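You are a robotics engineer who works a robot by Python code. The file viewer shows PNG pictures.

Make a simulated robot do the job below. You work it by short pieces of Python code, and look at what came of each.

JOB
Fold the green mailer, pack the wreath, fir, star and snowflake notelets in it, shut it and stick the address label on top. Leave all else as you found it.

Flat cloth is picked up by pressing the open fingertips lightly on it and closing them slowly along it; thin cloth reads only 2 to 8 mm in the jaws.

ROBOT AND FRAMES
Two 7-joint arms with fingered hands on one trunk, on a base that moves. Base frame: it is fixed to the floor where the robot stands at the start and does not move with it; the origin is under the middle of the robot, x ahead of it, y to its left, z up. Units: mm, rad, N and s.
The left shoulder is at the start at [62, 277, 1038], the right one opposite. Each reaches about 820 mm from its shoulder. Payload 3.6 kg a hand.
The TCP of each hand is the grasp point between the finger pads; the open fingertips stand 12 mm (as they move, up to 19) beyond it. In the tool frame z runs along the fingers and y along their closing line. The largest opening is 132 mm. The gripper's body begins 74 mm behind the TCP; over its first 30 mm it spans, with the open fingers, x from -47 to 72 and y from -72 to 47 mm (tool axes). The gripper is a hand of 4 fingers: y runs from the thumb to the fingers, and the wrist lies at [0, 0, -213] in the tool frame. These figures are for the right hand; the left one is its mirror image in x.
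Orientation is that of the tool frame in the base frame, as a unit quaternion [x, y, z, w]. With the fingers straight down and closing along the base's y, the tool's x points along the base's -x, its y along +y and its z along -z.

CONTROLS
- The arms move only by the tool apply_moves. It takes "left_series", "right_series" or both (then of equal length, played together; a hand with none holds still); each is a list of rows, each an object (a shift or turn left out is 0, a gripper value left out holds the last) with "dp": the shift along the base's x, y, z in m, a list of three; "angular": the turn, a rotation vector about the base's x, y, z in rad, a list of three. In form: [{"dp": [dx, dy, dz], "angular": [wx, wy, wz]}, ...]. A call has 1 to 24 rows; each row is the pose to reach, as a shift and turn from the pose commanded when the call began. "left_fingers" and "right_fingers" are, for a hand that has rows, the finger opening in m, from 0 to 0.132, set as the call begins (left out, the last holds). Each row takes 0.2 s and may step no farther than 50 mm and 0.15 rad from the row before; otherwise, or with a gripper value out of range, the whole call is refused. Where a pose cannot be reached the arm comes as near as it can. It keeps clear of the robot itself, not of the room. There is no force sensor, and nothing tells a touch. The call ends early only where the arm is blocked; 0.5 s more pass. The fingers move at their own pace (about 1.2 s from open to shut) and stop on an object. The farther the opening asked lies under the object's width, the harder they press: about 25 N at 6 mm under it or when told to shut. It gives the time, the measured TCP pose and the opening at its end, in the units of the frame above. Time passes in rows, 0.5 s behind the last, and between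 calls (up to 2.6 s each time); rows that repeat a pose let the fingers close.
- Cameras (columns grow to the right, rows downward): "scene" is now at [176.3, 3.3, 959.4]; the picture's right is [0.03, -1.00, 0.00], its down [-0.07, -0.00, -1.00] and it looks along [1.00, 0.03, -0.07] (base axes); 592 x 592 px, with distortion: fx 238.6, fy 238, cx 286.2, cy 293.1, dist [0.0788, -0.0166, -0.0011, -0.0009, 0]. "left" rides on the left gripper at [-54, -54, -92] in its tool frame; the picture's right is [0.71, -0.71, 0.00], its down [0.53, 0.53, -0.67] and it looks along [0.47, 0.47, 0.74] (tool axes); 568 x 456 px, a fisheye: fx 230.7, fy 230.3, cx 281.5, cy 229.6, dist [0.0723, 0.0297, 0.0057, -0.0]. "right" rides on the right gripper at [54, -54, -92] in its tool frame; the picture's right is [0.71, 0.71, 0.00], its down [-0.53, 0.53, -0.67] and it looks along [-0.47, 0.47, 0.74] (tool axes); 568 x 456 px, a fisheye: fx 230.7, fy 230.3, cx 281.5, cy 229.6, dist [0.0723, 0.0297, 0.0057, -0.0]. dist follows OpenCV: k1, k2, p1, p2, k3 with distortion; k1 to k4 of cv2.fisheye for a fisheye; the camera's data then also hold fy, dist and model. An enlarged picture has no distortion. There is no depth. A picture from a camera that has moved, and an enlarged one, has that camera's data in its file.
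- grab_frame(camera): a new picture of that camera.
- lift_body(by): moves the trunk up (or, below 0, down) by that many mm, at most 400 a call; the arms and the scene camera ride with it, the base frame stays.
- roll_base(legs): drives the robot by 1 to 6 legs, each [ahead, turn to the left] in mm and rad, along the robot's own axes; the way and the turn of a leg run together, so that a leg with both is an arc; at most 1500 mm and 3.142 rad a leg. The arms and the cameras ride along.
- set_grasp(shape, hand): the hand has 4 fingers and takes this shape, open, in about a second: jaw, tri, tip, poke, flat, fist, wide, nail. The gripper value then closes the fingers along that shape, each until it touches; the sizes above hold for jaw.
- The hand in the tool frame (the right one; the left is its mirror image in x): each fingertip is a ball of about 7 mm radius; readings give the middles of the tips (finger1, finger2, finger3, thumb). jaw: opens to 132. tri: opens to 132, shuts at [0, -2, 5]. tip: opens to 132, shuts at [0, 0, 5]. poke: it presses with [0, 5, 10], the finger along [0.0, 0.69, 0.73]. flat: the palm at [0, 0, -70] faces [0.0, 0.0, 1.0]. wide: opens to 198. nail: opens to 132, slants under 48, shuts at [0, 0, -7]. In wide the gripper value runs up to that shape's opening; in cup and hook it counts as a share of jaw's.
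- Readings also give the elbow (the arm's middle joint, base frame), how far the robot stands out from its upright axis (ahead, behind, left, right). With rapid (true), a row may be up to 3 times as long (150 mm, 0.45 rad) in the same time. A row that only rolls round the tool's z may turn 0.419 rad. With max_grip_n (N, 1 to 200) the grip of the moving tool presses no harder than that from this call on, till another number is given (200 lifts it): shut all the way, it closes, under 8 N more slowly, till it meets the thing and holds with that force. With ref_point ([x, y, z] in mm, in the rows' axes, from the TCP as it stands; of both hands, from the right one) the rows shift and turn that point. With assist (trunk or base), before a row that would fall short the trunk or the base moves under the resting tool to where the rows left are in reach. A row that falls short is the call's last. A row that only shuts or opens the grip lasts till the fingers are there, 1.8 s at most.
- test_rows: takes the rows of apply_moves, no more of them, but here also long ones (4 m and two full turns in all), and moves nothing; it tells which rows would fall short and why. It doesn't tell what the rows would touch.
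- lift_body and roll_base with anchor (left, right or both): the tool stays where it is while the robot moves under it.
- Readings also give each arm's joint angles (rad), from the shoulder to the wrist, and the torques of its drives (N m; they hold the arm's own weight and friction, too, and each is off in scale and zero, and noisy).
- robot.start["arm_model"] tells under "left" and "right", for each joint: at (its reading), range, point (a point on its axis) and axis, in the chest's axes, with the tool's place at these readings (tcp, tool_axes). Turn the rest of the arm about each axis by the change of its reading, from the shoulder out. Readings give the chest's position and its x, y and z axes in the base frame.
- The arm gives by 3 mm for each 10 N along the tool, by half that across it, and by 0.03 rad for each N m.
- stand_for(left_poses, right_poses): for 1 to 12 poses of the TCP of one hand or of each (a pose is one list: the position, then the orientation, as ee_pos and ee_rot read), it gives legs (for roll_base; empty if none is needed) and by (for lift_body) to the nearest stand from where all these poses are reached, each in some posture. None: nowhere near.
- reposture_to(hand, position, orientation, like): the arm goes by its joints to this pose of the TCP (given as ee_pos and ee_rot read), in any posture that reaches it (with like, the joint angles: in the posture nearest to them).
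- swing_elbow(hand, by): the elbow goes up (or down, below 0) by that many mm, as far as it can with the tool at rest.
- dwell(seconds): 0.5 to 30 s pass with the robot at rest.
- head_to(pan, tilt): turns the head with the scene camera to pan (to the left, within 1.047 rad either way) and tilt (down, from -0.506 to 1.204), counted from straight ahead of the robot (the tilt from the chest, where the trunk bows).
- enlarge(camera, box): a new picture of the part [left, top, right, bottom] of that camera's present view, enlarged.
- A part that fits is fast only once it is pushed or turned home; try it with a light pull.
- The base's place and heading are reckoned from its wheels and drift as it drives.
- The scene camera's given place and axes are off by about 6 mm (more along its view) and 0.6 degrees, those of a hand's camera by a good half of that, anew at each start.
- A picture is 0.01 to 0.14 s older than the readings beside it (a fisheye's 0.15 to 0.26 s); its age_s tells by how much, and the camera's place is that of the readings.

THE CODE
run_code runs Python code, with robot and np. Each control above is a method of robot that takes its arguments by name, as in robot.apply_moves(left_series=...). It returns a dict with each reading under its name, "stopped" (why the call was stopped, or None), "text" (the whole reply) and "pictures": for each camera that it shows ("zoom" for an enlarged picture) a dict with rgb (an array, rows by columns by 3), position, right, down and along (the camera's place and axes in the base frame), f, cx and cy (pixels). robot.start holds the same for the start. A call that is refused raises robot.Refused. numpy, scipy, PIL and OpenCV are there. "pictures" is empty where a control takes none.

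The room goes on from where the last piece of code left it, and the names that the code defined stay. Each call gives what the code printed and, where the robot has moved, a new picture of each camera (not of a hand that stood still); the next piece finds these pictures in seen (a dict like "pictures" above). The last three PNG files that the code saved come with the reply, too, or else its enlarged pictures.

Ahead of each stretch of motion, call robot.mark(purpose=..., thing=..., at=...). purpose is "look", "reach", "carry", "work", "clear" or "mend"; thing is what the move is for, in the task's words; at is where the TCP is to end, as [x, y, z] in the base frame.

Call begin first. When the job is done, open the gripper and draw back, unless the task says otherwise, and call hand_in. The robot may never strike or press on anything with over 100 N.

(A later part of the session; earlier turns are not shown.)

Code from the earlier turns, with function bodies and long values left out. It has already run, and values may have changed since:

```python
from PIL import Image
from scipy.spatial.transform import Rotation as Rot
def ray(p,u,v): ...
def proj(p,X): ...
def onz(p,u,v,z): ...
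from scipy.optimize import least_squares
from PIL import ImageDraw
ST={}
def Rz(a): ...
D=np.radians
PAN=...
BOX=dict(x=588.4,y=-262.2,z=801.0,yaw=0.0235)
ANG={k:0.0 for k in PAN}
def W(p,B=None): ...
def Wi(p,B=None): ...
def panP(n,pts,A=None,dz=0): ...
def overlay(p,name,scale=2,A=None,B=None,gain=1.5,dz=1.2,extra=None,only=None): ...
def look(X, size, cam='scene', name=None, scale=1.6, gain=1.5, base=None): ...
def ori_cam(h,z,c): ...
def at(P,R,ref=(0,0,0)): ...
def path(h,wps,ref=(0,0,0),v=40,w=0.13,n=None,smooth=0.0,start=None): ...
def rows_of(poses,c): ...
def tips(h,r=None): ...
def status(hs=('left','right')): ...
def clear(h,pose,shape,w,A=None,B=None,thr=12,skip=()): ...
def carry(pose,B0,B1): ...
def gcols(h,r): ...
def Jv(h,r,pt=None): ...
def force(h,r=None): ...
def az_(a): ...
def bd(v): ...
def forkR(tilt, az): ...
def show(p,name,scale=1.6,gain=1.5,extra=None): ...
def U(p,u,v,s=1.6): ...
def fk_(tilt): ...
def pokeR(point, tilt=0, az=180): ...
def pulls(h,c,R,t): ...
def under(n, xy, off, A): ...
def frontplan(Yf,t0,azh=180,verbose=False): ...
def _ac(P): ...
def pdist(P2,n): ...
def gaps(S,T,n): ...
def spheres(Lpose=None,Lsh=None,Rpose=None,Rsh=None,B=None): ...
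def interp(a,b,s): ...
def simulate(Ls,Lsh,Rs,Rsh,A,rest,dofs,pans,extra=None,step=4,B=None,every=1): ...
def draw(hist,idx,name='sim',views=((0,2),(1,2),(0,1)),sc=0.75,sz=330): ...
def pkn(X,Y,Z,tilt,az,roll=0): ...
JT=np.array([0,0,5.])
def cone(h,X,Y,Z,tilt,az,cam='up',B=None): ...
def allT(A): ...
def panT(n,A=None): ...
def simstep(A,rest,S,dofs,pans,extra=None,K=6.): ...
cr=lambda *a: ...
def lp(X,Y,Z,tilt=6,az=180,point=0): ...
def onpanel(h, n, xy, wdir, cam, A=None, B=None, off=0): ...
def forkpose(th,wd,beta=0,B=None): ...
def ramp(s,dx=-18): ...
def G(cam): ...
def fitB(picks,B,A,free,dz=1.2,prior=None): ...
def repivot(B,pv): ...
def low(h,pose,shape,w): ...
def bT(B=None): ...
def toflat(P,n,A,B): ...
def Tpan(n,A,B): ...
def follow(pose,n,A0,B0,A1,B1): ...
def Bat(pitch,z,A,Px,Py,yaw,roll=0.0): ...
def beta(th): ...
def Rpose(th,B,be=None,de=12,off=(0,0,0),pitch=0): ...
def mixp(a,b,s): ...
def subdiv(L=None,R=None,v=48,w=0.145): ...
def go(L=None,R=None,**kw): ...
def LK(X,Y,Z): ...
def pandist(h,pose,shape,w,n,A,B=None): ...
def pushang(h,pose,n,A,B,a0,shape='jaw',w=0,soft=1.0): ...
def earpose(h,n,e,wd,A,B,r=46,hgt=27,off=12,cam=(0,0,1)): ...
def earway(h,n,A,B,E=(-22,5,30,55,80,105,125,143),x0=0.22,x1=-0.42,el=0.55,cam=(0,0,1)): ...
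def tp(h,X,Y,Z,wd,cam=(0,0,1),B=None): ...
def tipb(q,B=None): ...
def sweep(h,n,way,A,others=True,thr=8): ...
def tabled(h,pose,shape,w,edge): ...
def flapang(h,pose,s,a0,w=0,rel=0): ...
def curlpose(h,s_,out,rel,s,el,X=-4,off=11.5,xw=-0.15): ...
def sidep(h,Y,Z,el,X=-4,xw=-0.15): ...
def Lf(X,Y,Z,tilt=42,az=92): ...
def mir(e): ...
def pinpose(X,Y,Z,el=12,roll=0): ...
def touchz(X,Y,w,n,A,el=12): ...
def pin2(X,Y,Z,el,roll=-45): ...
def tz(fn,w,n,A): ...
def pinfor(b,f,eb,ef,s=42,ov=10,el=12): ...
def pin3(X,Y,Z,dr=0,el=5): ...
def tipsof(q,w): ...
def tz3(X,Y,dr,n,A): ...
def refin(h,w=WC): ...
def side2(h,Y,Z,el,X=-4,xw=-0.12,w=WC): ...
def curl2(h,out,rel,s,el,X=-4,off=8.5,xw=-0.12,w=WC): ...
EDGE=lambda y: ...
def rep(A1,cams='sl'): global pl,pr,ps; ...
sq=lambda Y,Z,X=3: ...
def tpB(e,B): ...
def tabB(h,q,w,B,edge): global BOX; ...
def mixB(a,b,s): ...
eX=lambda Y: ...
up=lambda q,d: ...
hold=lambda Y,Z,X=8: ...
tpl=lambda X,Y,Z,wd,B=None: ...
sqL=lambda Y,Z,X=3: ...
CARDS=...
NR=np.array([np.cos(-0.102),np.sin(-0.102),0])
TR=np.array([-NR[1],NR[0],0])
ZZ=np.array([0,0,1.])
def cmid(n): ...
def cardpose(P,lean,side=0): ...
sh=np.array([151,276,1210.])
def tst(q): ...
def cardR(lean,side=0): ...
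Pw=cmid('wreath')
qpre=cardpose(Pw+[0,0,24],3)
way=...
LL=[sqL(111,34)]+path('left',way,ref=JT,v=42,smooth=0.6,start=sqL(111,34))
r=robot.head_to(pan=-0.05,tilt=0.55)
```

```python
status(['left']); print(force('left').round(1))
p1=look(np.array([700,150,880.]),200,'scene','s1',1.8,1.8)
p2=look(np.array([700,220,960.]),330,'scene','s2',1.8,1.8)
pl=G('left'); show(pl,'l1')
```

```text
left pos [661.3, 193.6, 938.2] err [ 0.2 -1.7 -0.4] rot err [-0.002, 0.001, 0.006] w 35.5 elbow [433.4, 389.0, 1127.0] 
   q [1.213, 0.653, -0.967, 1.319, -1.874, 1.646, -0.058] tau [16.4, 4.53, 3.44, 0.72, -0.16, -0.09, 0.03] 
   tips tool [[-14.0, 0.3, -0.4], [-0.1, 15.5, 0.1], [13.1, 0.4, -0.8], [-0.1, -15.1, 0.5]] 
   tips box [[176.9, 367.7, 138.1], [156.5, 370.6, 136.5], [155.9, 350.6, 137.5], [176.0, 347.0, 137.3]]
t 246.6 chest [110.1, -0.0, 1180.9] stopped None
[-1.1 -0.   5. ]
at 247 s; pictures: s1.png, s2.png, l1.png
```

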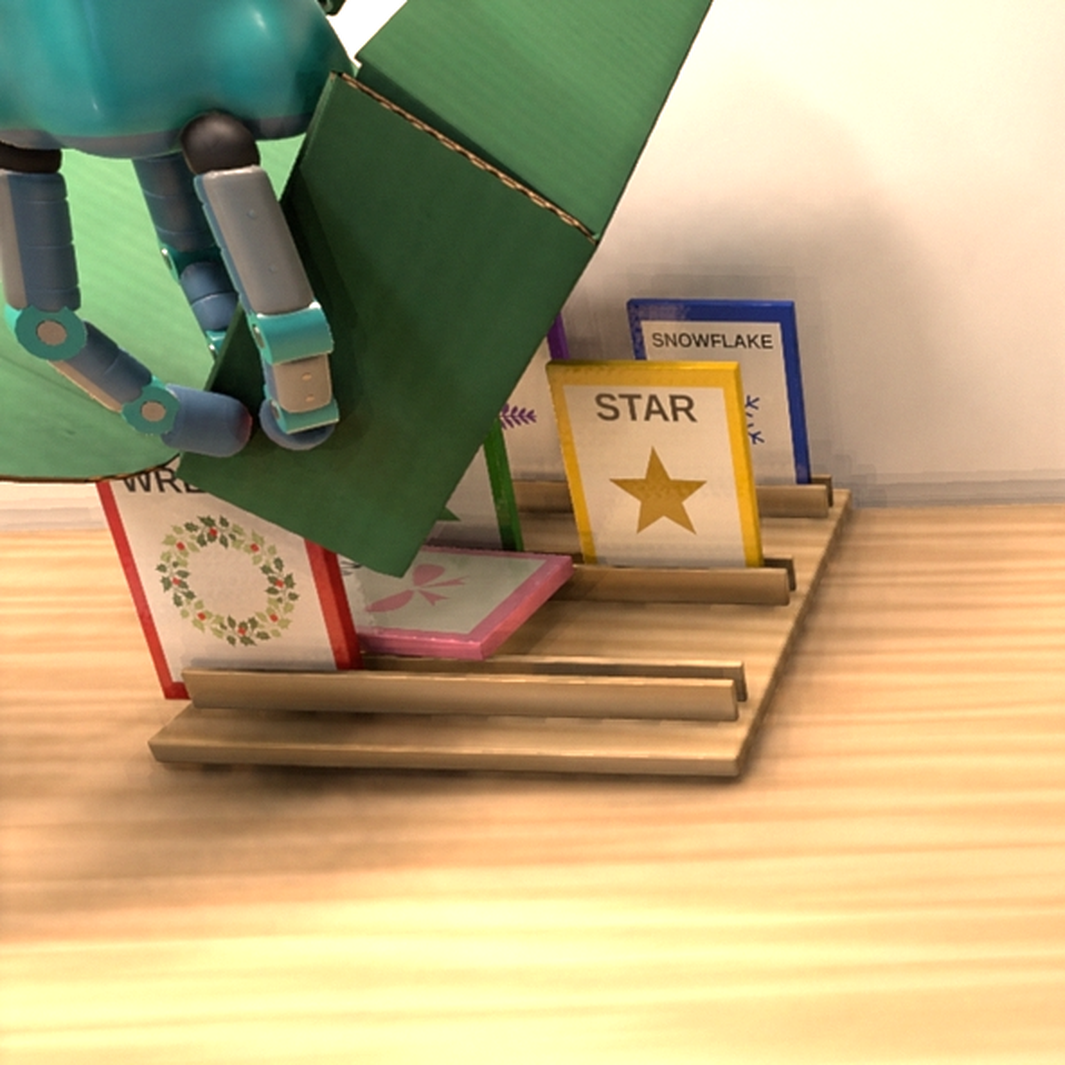

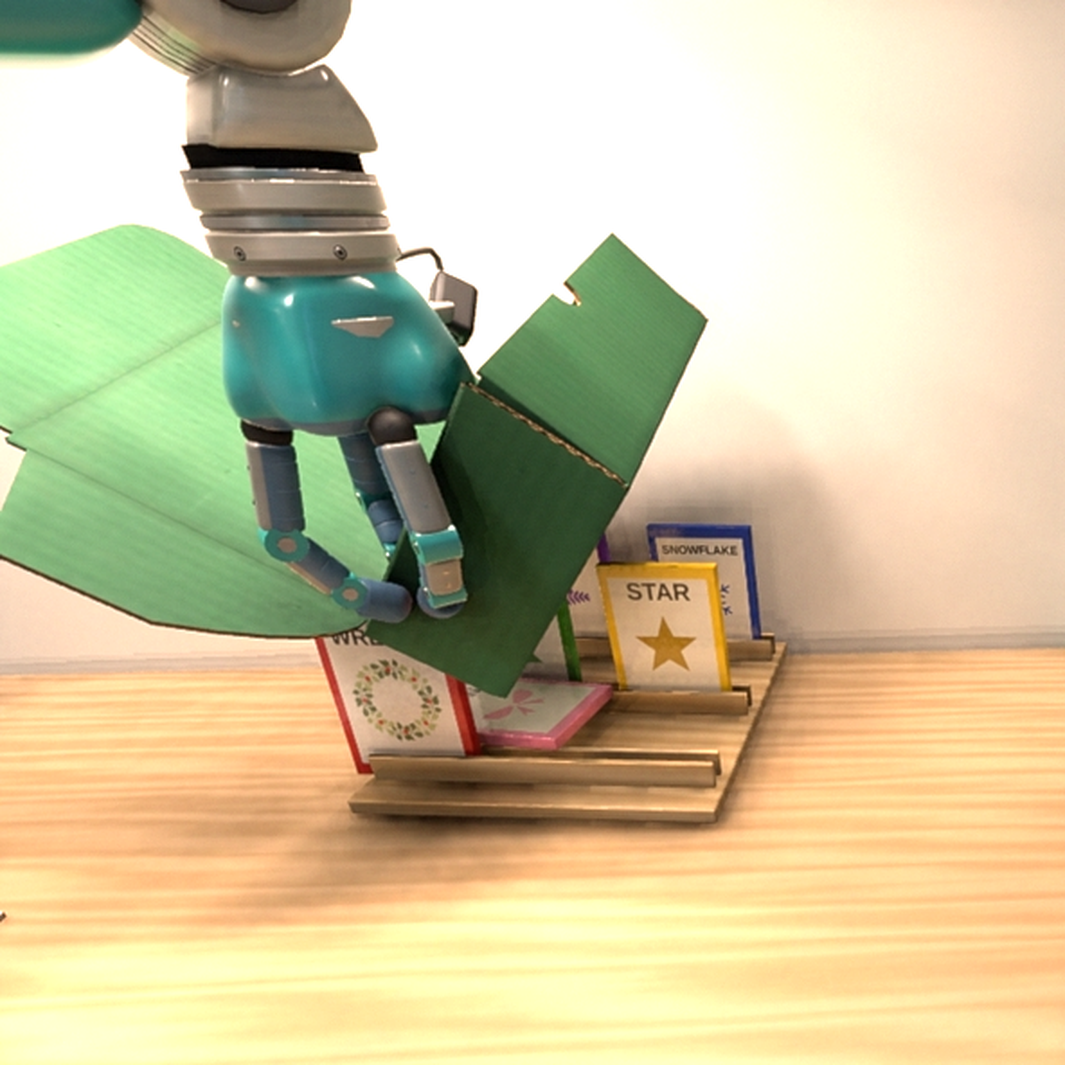

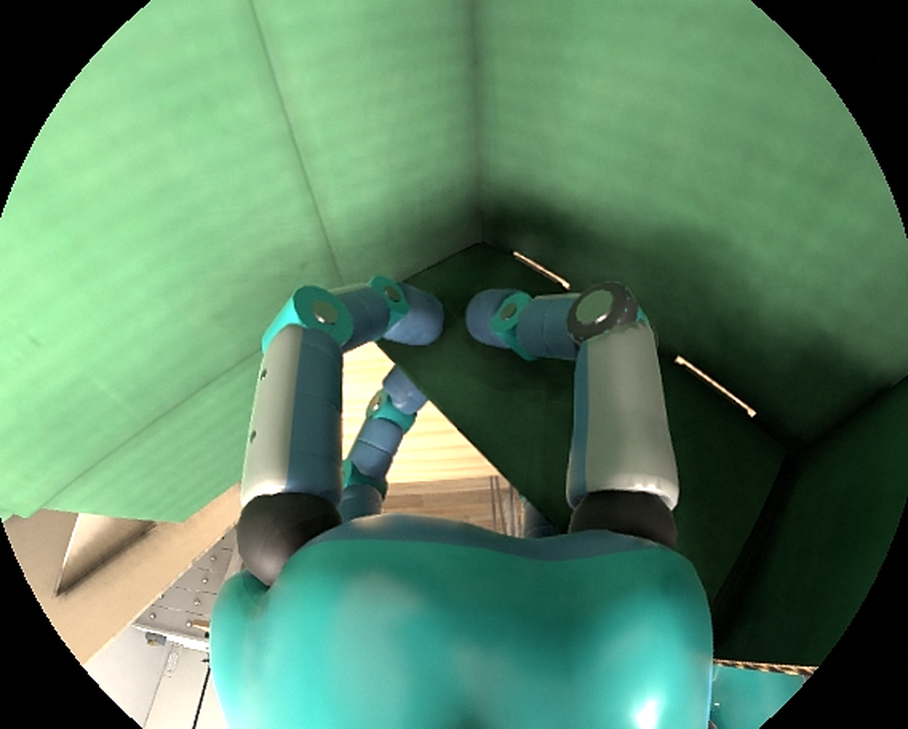

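```python
def bT(B=None):
    B=B or BOX; R=B['R'] if 'R' in B else Rz(B['yaw']); return R,np.array([B['x'],B['y'],B['z']],float)
def fit6(picks,R0,t0,A,free=()):
    def mk(x):
        A2=dict(A); A2.update(zip(free,x[6:])); return dict(x=x[0],y=x[1],z=x[2],yaw=0,R=Rot.from_rotvec(x[3:6]).as_matrix()@R0),A2
    def res(x):
        B2,A2=mk(x); r=[]
        for pk in picks:
            p,u,v,s,n,xy=pk[:6]; d=pk[6] if len(pk)>6 else 0
            X=W(panP(n,[xy],A2,d),B2)[0]; o,dr=ray(p,(u+.5)/s-.5,(v+.5)/s-.5); r+=list((X-o)-dr*((X-o)@dr))
        return np.array(r)
    s=least_squares(res,np.r_[t0,0,0,0,[A[k] for k in free]],x_scale=[1,1,1,.01,.01,.01]+[1]*len(free)); print(s.x.round(2),np.linalg.norm(s.fun.reshape(-1,3),axis=1).round(1)); return mk(s.x)
S=1.8
pk=[(p2,465,383,S,'outL',(-72,179),-1.3),(p2,627,487,S,'outL',(-72,113),-1.3),(p2,505,697,S,'outL',(72.5,113),-1.3),(p2,365,627,S,'outL',(72.5,179),-1.3),(p2,612,234,S,'front',(-135.7,-110.5),-1.3),(p2,707,320,S,'front',(-72,-110.5),-1.3),(p2,5,432,S,'lid',(276,102.8)),(p2,25,450,S,'dL',(268,102.8)),(p2,580,303,S,'front',(-125,0)),
(pl,514,253,1.6,'base',(52,107)),(pl,568,287,1.6,'base',(23,107)),(pl,678,358,1.6,'base',(-23,107)),(pl,755,415,1.6,'base',(-52,107)),(pl,483,243,1.6,'inL',(65,247.7),-1.3)]
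R0=Rz(np.pi/2-0.1)@Rot.from_rotvec([0,1.0,0]).as_matrix(); t0=np.array([661,195,934.])-R0@np.array([45,110,55.])
BH,AH=fit6(pk,R0,t0,ANG,['lid','dL'])
print('R',BH['R'].round(2),'tips',Wi(tips('left'),BH).round(1))
for n in ('base','back','lid','tuck','dL','dR','outL','outR'): print(n,W(panP(n,PAN[n][3],AH),BH).round().tolist())
overlay(p2,'s2',1.8,A=AH,B=BH,gain=1.5); overlay(pl,'l1',1.6,A=AH,B=BH,gain=1.5)
```

```text
[768.6 134.8 958.4   0.1  -0.2   0.1   8.7 -41.9] [0.8 0.6 2.3 2.9 1.1 0.7 1.2 1.5 1.2 0.1 1.1 0.6 1.  1.6]
R [[ 0.2 -1.  -0.1]
 [ 0.6  0.   0.8]
 [-0.8 -0.2  0.6]] tips [[ 39.1  99.5  54.1]
 [ 38.4 119.7  58.1]
 [ 25.  119.8  43.1]
 [ 26.7 100.3  37.5]]
base [[645.0, 91.0, 988.0], [672.0, 181.0, 878.0], [892.0, 178.0, 929.0], [865.0, 88.0, 1039.0]]
back [[674.0, 181.0, 879.0], [667.0, 236.0, 914.0], [882.0, 233.0, 964.0], [890.0, 178.0, 929.0]]
lid [[674.0, 236.0, 915.0], [655.0, 339.0, 1006.0], [855.0, 336.0, 1052.0], [875.0, 233.0, 962.0]]
tuck [[660.0, 339.0, 1007.0], [655.0, 364.0, 1029.0], [659.0, 378.0, 1042.0], [675.0, 383.0, 1050.0], [819.0, 381.0, 1084.0], [836.0, 375.0, 1083.0], [846.0, 362.0, 1073.0], [850.0, 337.0, 1051.0]]
dL [[674.0, 237.0, 916.0], [666.0, 244.0, 909.0], [657.0, 256.0, 906.0], [645.0, 279.0, 910.0], [632.0, 306.0, 919.0], [625.0, 344.0, 952.0], [656.0, 333.0, 1000.0]]
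dR [[875.0, 234.0, 963.0], [887.0, 235.0, 968.0], [898.0, 240.0, 977.0], [909.0, 255.0, 995.0], [919.0, 275.0, 1017.0], [912.0, 313.0, 1050.0], [856.0, 330.0, 1047.0]]
outL [[645.0, 91.0, 988.0], [637.0, 143.0, 1028.0], [663.0, 233.0, 918.0], [672.0, 181.0, 878.0]]
outR [[865.0, 88.0, 1039.0], [857.0, 140.0, 1079.0], [883.0, 230.0, 969.0], [892.0, 178.0, 929.0]]
at 247 s; pictures: s2.png, l1.png
```

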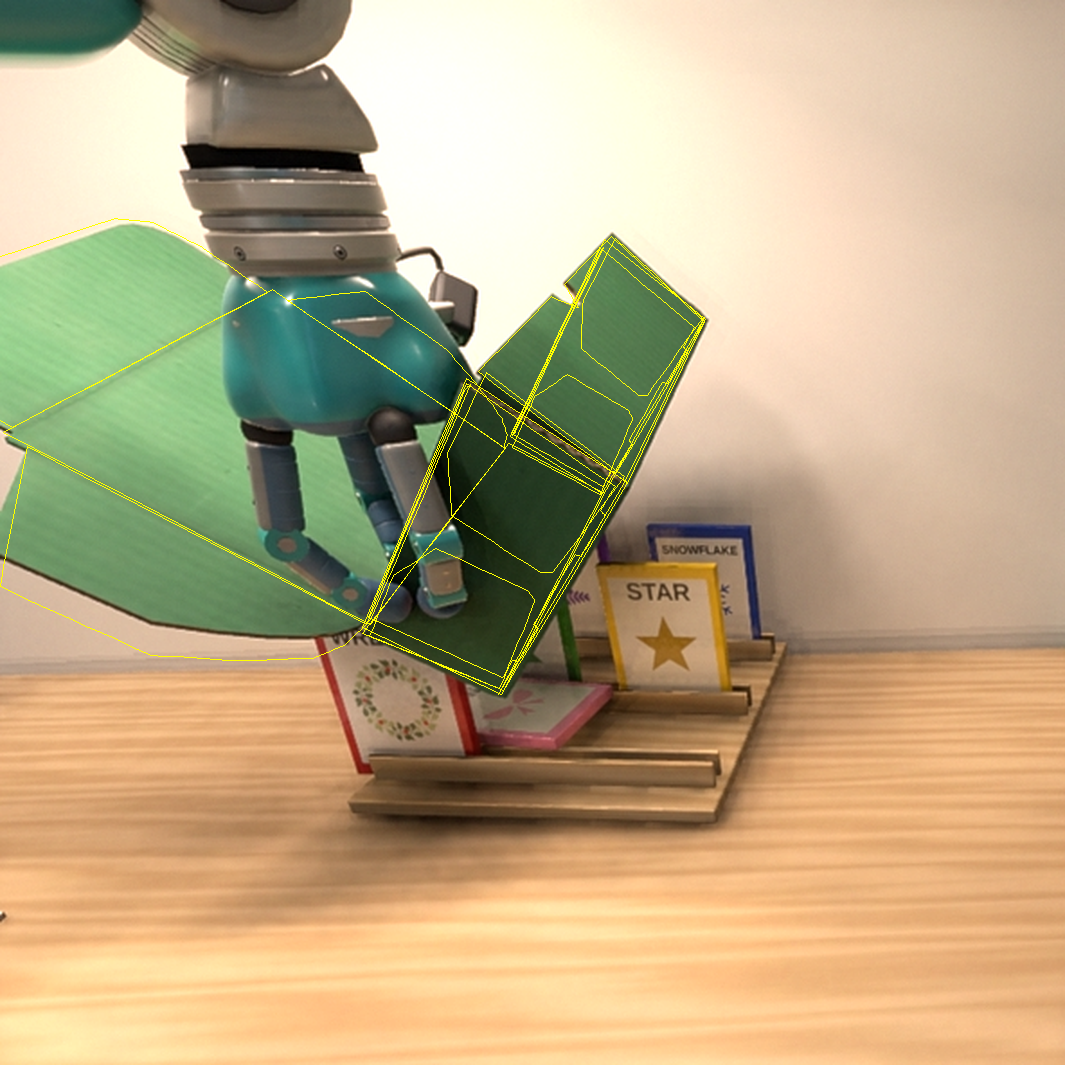

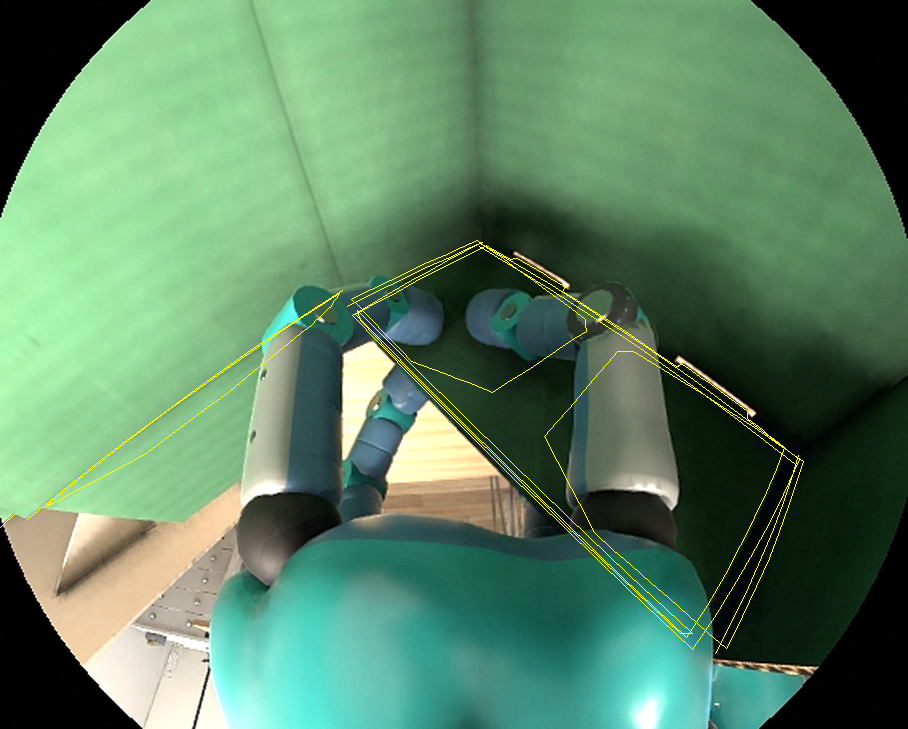

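```python
AH['dL']=0.0
def drawpolys(p,polys,name,scale=1.8,gain=1.6):
    im=Image.fromarray(np.clip(p['rgb']*float(gain),0,255).astype(np.uint8)); im=im.resize((int(im.width*scale),int(im.height*scale)),Image.LANCZOS); d=ImageDraw.Draw(im)
    for P in polys:
        P=np.array(P,float); P=np.r_[P,P[:1]]
        for a,b in zip(P[:-1],P[1:]):
            Ls=a+np.linspace(0,1,8)[:,None]*(b-a)
            if ((Ls-p['position'])@p['along']).min()<=5: continue
            d.line([tuple(x) for x in (proj(p,Ls)+.5)*scale-.5],fill=(0,255,255),width=1)
    im.save(name+'.png')
def cpoly(n): (a,b)=CARDS[n]; return [(*a,909.6),(*b,909.6),(*b,810),(*a,810)]
RACK=[(632,249,810),(611,41,810),(851,22,810),(872,230,810)]
drawpolys(p1,[cpoly(n) for n in CARDS]+[RACK],'s1')
pr=G('right'); print(proj(pr,np.array([[745,150,900.]])))
```

```text
[[ 522.5 -145.9]]
at 247 s; pictures: s1.png
```

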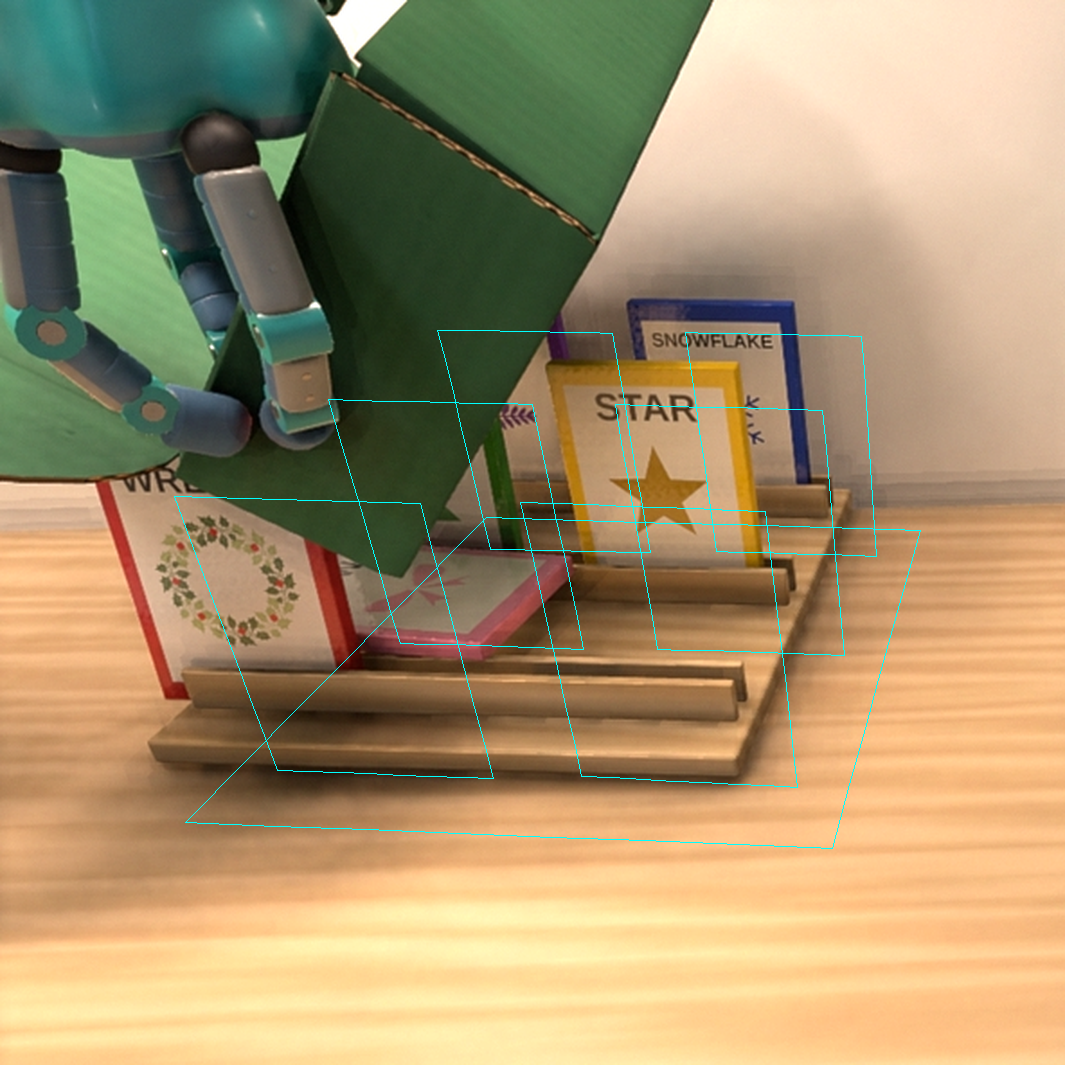

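```python
Z=lambda p,u,v,z,s=1.8: onz(p,(u+.5)/s-.5,(v+.5)/s-.5,z)
for nm,u,v,z in [('FL',149,744,810),('FR',739,761,810),('BR',850,490,810),('star L',549,365,909.6),('star R',738,364,909.6),('snow L',628,301,909.6),('snow R',794,302,909.6),('wall/table',1000,505,799.7),('wall/table',40,532,799.7),('bow fr',482,648,835),('bow br',572,556,835),('wreath bl',165,697,810)]:
    print(nm,Z(p1,u,v,z).round(1))
```

```text
FL [678.8 284.9 810. ]
FR [660.6  77.6 810. ]
BR [901.2  59.1 810. ]
star L [787.6 157.8 909.6]
star R [787.1  85.6 909.6]
snow L [880.9 148.7 909.6]
snow R [877.7  74.8 909.6]
wall/table [904.  -16.4 799.7]
wall/table [885.4 448.9 799.7]
bow fr [698.8 171.3 835. ]
bow br [774.6 159.4 835. ]
wreath bl [710.6 296.  810. ]
at 247 s; pictures: none, as the robot has not moved
```

```python
RSH=np.array([48.5,36.5,0])
hq=ST['cmd_left']; hm=(np.array(ST['r']['left_ee_pos']),Rot.from_quat(ST['r']['left_ee_rot']).as_matrix())
RH,tH=bT(BH); GR=hm[1].T@RH; Gt=hm[1].T@(tH-hm[0])
def boxof(q): t=q[0]+q[1]@Gt; return dict(x=t[0],y=t[1],z=t[2],yaw=0,R=q[1]@GR)
def handof(B): R,t=bT(B); Rh=R@GR.T; return (t-Rh@Gt,Rh)
def boxpts(B,A=None):
    out=[]
    for n in ('base','back','front','lid','tuck','dL','dR','outL','outR'):
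        P=panP(n,PAN[n][3],A or AH); P=np.r_[P,P[:1]]
        for a,b in zip(P[:-1],P[1:]): out.append(a+np.linspace(0,1,12)[:,None]*(b-a))
    return W(np.vstack(out),B)
def rackdist(P,sh=RSH,top=912):
    o=np.array([611,41,0])+sh; u=(P-o)@NR; v=(P-o)@TR
    du=np.maximum(np.maximum(-u,u-242),0); dv=np.maximum(np.maximum(-v,v-232),0); dz=np.maximum(P[:,2]-top,0); return np.sqrt(du**2+dv**2+dz**2).min()
for x,y,yaw in [(495,-165,0),(505,-150,0),(510,-150,-0.15),(510,-140,-0.3)]:
    q=handof(dict(x=x,y=y,z=801,yaw=yaw)); print((x,y,yaw),(q[0]+q[1]@[0,0,-213]).round(),tst(q)[:200])
```

```text
(495, -165, 0) [364. -93. 981.] every row is in reach
(505, -150, 0) [374. -78. 981.] every row is in reach
(510, -150, -0.15) [392. -59. 981.] every row is in reach
(510, -140, -0.3) [407. -32. 981.] every row is in reach
at 247 s; pictures: scene
```

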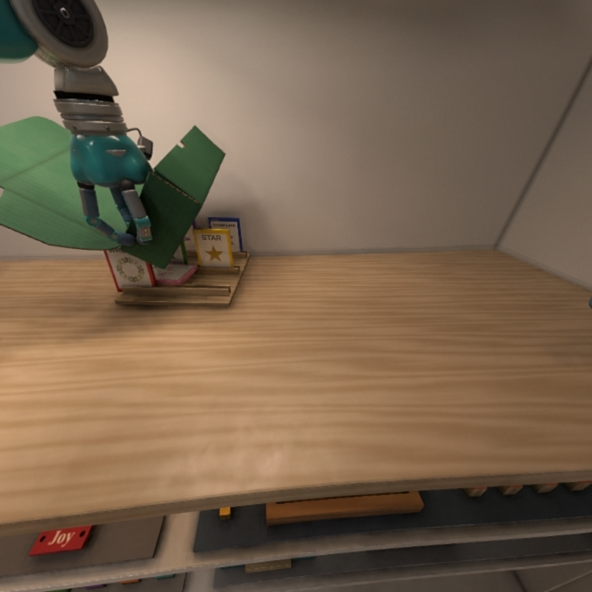

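```python
c=ST['cmd_left']
robot.mark(purpose='mend',thing='mailer (lift it off the rack)',at=(c[0]+[-15,0,70]).tolist())
r=go(L=[c,c],lf=0,max_grip_n=24)
if r and max(np.hypot(*np.array(r['left_fingertips'])[:,:2].T))>10:
    r=go(L=[(c[0]+np.array(d),c[1]) for d in [(0,0,6),(-1,-1,18),(-4,-2,35),(-9,-2,54),(-15,-2,70)]])
BG=boxof((np.array(ST['r']['left_ee_pos']),Rot.from_quat(ST['r']['left_ee_rot']).as_matrix()))
p2=look(np.array([700,220,1000.]),330,'scene',None); overlay(p2,'s2',1.8,A=AH,B=BG,gain=1.5)
pl=G('left'); overlay(pl,'l1',1.6,A=AH,B=BG,gain=1.5)
```

```text
2 rows: every row is in reach
left pos [661.5, 193.9, 938.2] err [ 0.4 -1.4 -0.4] rot err [-0.003, -0.002, 0.004] w 29.9 elbow [434.9, 385.7, 1126.5] 
   q [1.213, 0.654, -0.967, 1.323, -1.876, 1.641, -0.059] tau [15.65, 5.64, 3.18, -0.04, -0.39, -0.13, -0.02] 
   tips tool [[-13.9, 0.4, 1.5], [0.1, 12.0, 1.0], [11.0, 0.4, 0.2], [-1.0, -13.2, 0.3]] 
   tips box [[177.1, 368.0, 136.2], [158.9, 368.1, 135.7], [157.8, 352.2, 136.6], [175.7, 349.3, 137.5]]
t 248.0 chest [109.7, -0.1, 1180.9] stopped None
5 rows: every row is in reach
left pos [647.1, 193.1, 1009.6] err [ 1.  -0.2  1. ] rot err [-0.0, 0.001, 0.006] w 30.0 elbow [436.1, 396.9, 1167.7] 
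   q [1.299, 0.71, -0.92, 1.408, -1.785, 1.765, 0.005] tau [16.35, 4.65, 3.68, 0.64, -0.13, -0.18, -0.05] 
   tips tool [[-13.3, 0.7, 0.5], [0.1, 12.0, 1.0], [11.0, 0.4, 0.2], [0.0, -14.4, 0.9]] 
   tips box [[161.9, 367.1, 208.6], [144.4, 367.3, 207.2], [143.4, 351.4, 208.0], [161.3, 347.0, 208.2]]
t 249.4 chest [108.8, 0.2, 1182.0] stopped None
at 249 s; pictures: scene, left, s2.png, l1.png
```

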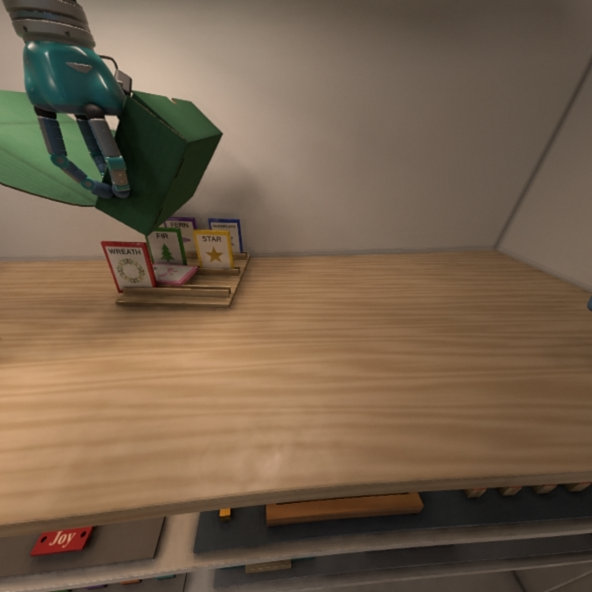

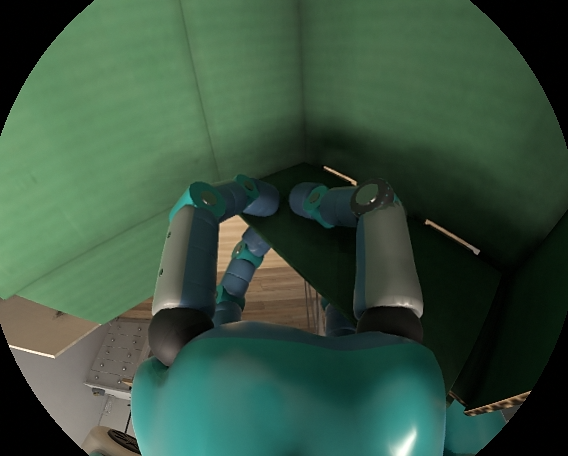

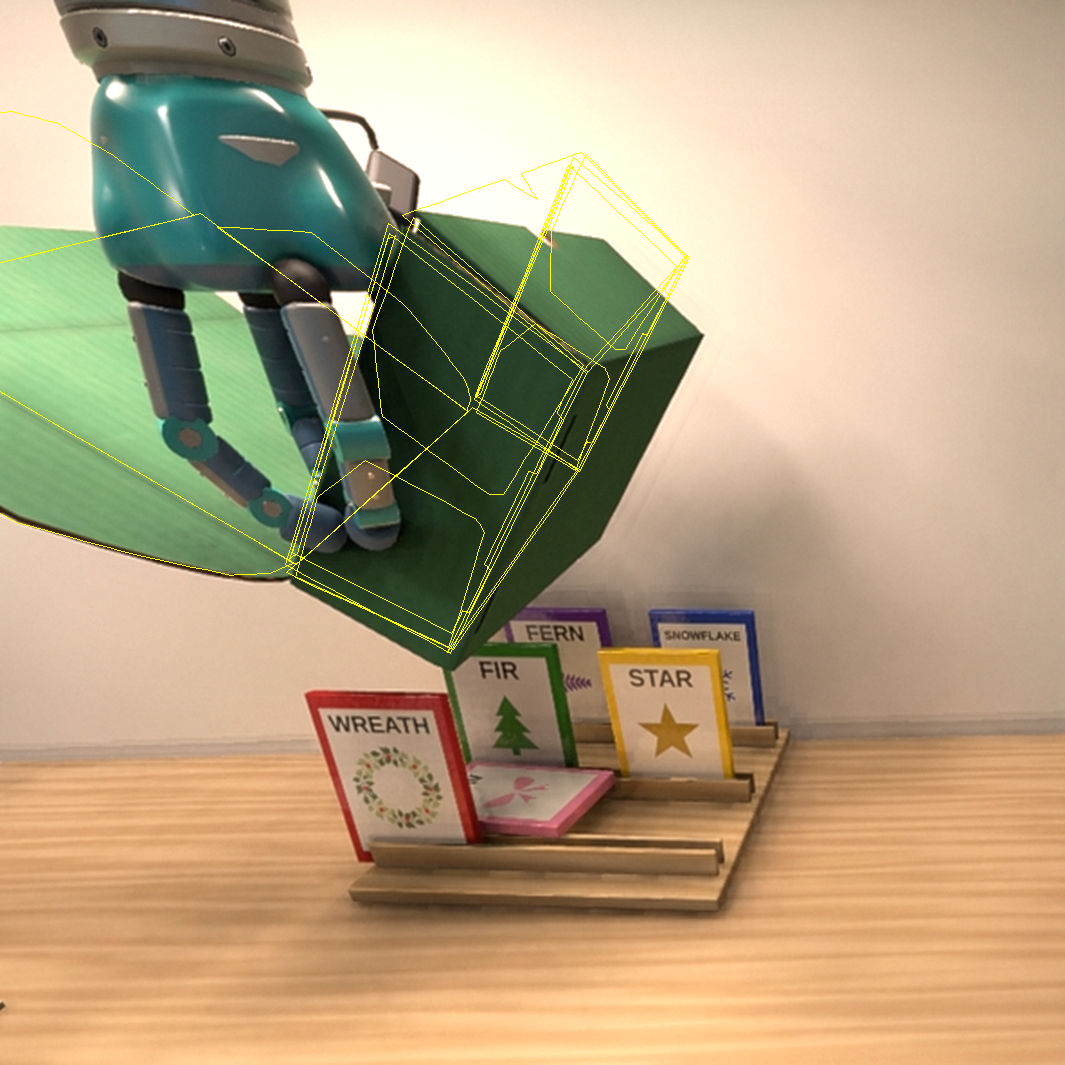

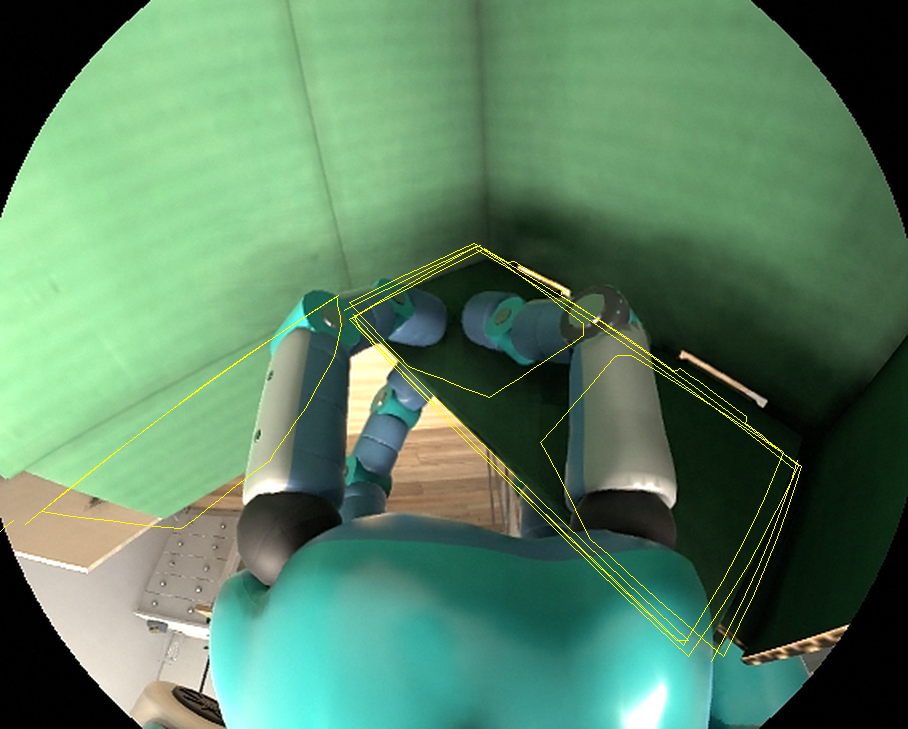

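```python
import inspect
print(PAN)
status()
p2=G('scene'); pl=G('left'); pr=G('right')
show(p2,'s',1.8); show(pl,'l',1.6); show(pr,'r',1.6)
```

```text
{'base': (None, None, None, [(-72, 113), (72, 113), (72, -113), (-72, -113)]), 'front': ('base', (-72, 0), (0, 1, 0), [(-72, 110.5), (-135.7, 110.5), (-135.7, 11), (-125, 0), (-135.7, -11), (-135.7, -110.5), (-72, -110.5)]), 'back': ('base', (72, 0), (0, -1, 0), [(72, 110.5), (137.4, 110.5), (137.4, -110.5), (72, -110.5)]), 'lid': ('back', (137.4, 0), (0, -1, 0), [(137.4, 102.8), (276, 102.8), (276, -102.8), (137.4, -102.8)]), 'tuck': ('lid', (276, 0), (0, -1, 0), [(276, 98), (310, 98), (328, 91), (335, 74), (335, -74), (328, -91), (310, -98), (276, -98)]), 'efL': ('front', (0, 110.5), (1, 0, 0), [(-74, 110.5), (-74, 173), (-78, 177), (-118.4, 177), (-131, 151.5), (-133.5, 110.5)]), 'ebL': ('back', (0, 110.5), (1, 0, 0), [(74, 110.5), (74, 173), (78, 177), (118.4, 177), (131.5, 152), (134.5, 110.5)]), 'outL': ('base', (0, 113), (1, 0, 0), [(-72, 113), (-72, 179), (72.5, 179), (72.5, 113)]), 'spL': ('outL', (0, 179), (1, 0, 0), [(-68, 179), (-68, 185), (68, 185), (68, 179)]), 'inL': ('spL', (0, 185), (1, 0, 0), [(-68, 185), (-65, 247.7), (-51, 247.7), (-50, 250.3), (-25, 250.3), (-24, 247.7), (24, 247.7), (25, 250.3), (50, 250.3), (51, 247.7), (65, 247.7), (68, 185)]), 'dL': ('lid', (0, 102.8), (1, 0, 0), [(138.5, 102.8), (141, 116), (149, 128.7), (171, 144), (198, 158), (249.5, 158), (268, 102.8)]), 'efR': ('front', (0, -110.5), (-1, 0, 0), [(-74, -110.5), (-74, -173), (-78, -177), (-118.4, -177), (-131, -151.5), (-133.5, -110.5)]), 'ebR': ('back', (0, -110.5), (-1, 0, 0), [(74, -110.5), (74, -173), (78, -177), (118.4, -177), (131.5, -152), (134.5, -110.5)]), 'outR': ('base', (0, -113), (-1, 0, 0), [(-72, -113), (-72, -179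), (72.5, -179), (72.5, -113)]), 'spR': ('outR', (0, -179), (-1, 0, 0), [(-68, -179), (-68, -185), (68, -185), (68, -179)]), 'inR': ('spR', (0, -185), (-1, 0, 0), [(-68, -185), (-65, -247.7), (-51, -247.7), (-50, -250.3), (-25, -250.3), (-24, -247.7), (24, -247.7), (25, -250.3), (50, -250.3), (51, -247.7), (65, -247.7), (68, -185)]), 'dR': ('lid', (0, -102.8), (-1, 0, 0), [(138.5, -102.8), (141, -116), (149, -128.7), (171, -144), (198, -158), (249.5, -158), (268, -102.8)])}
left pos [647.1, 193.1, 1009.6] err [ 1.  -0.2  1. ] rot err [-0.0, 0.001, 0.006] w 30.0 elbow [436.1, 396.9, 1167.7] 
   q [1.299, 0.71, -0.92, 1.408, -1.785, 1.765, 0.005] tau [16.35, 4.65, 3.68, 0.64, -0.13, -0.18, -0.05] 
   tips tool [[-13.3, 0.7, 0.5], [0.1, 12.0, 1.0], [11.0, 0.4, 0.2], [0.0, -14.4, 0.9]] 
   tips box [[161.9, 367.1, 208.6], [144.4, 367.3, 207.2], [143.4, 351.4, 208.0], [161.3, 347.0, 208.2]]
right pos [417.8, -319.2, 926.3] err [-1.5 -1.4 -4.1] rot err [-0.001, 0.001, 0.003] w 83.8 elbow [181.2, -590.2, 1206.8] 
   q [0.291, 1.665, -0.586, 2.29, 1.78, -0.857, 1.395] tau [6.09, 10.83, 6.16, -0.93, 0.18, 0.37, -0.02] 
   tips tool [[49.1, -0.3, 5.9], [0.6, 49.4, 4.8], [-49.3, -0.1, 4.9], [0.4, -48.0, 5.4]] 
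   tips box [[-43.2, -121.5, 140.1], [-40.6, -183.3, 108.6], [-110.5, -181.7, 101.1], [-111.0, -120.6, 133.1]]
t 249.4 chest [108.8, 0.2, 1182.0] stopped None
at 249 s; pictures: s.png, l.png, r.png
```

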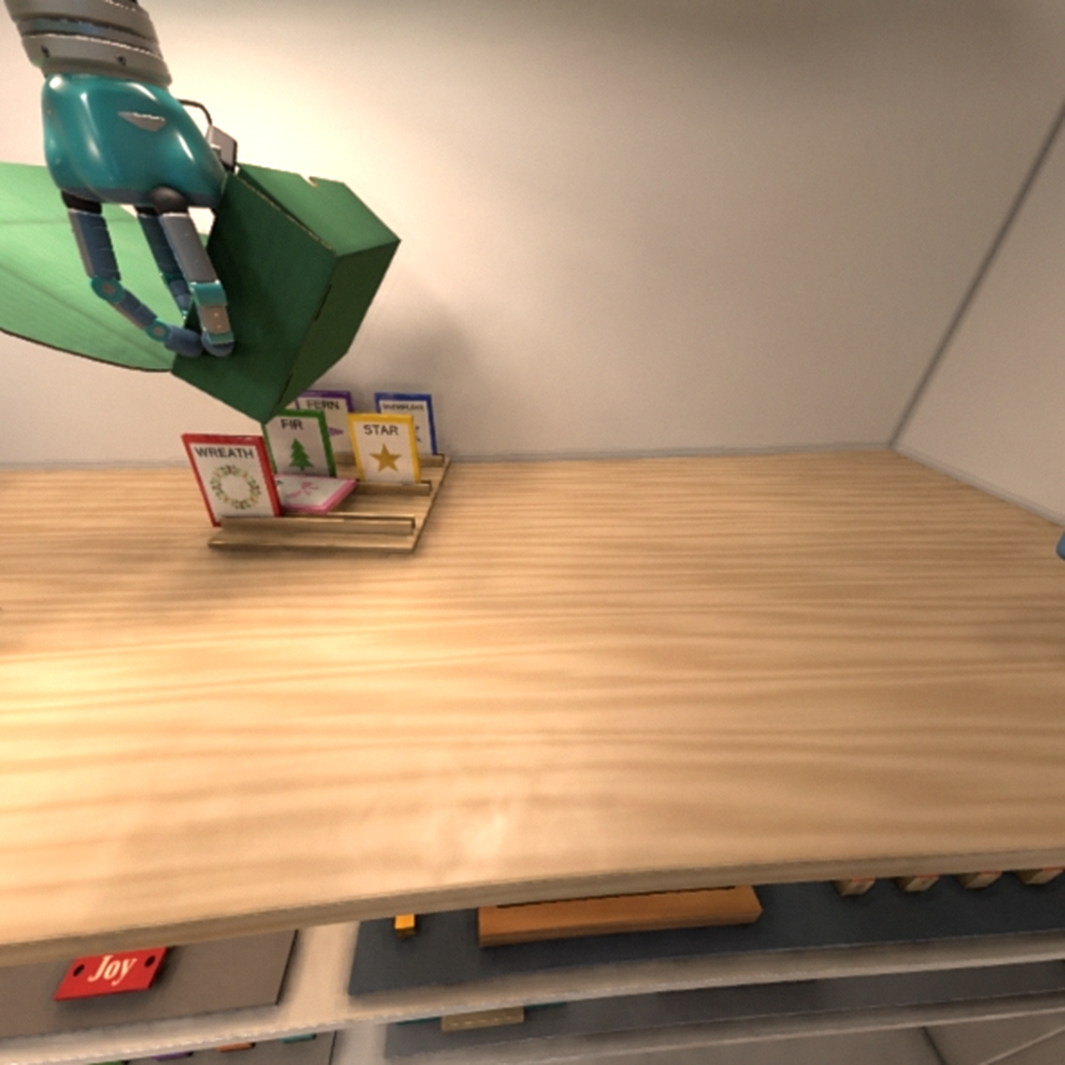

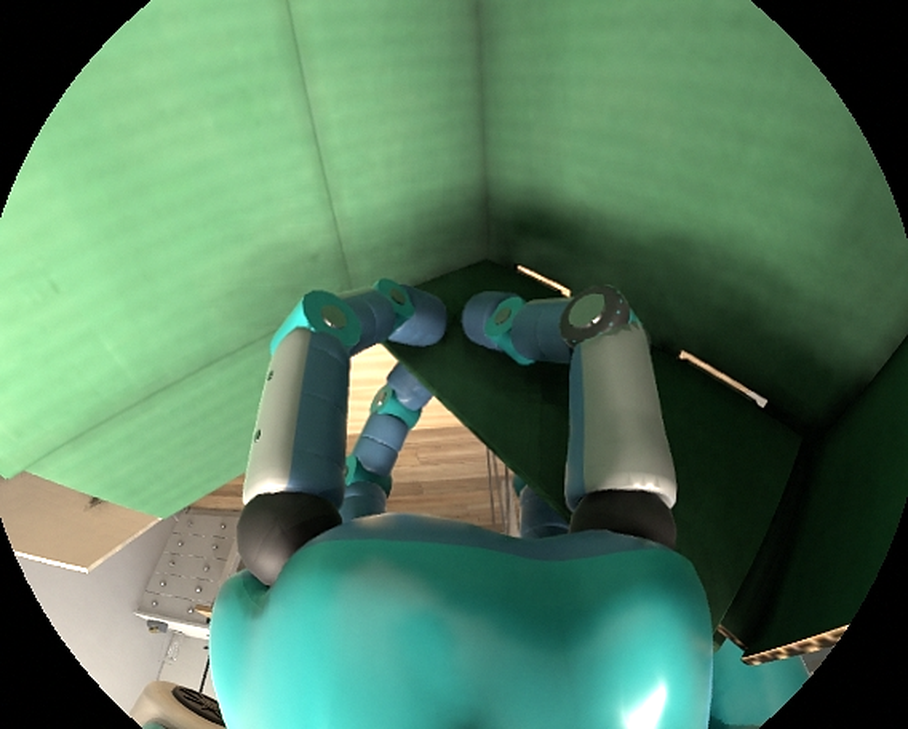

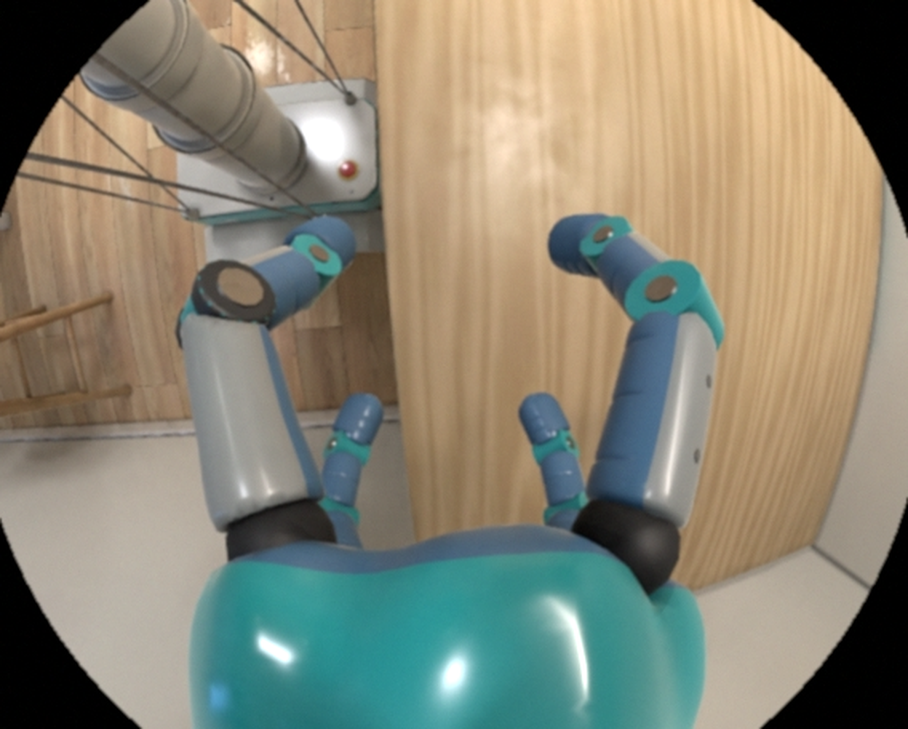

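```python
q=ST['cmd_left']; r=ST['r']; qm=(np.array(r['left_ee_pos']),Rot.from_quat(r['left_ee_rot']).as_matrix())
B0=boxof(qm); print(B0)
overlay(dict(p2,rgb=p2['rgb'].astype(float)),'s',1.8,A=AH,B=B0,only=['base','back','front','lid','outL','outR'])
pz=look([680,150,1020],260,'scene','hz',1.8)
print(pz['rgb'].shape)
```

```text
{'x': np.float64(754.4647506692273), 'y': np.float64(134.22042971755056), 'z': np.float64(1029.6429008977332), 'yaw': 0, 'R': array([[ 0.2, -1. , -0.1],
       [ 0.6,  0. ,  0.8],
       [-0.8, -0.2,  0.6]])}
(592, 592, 3)
at 249 s; pictures: s.png, hz.png
```

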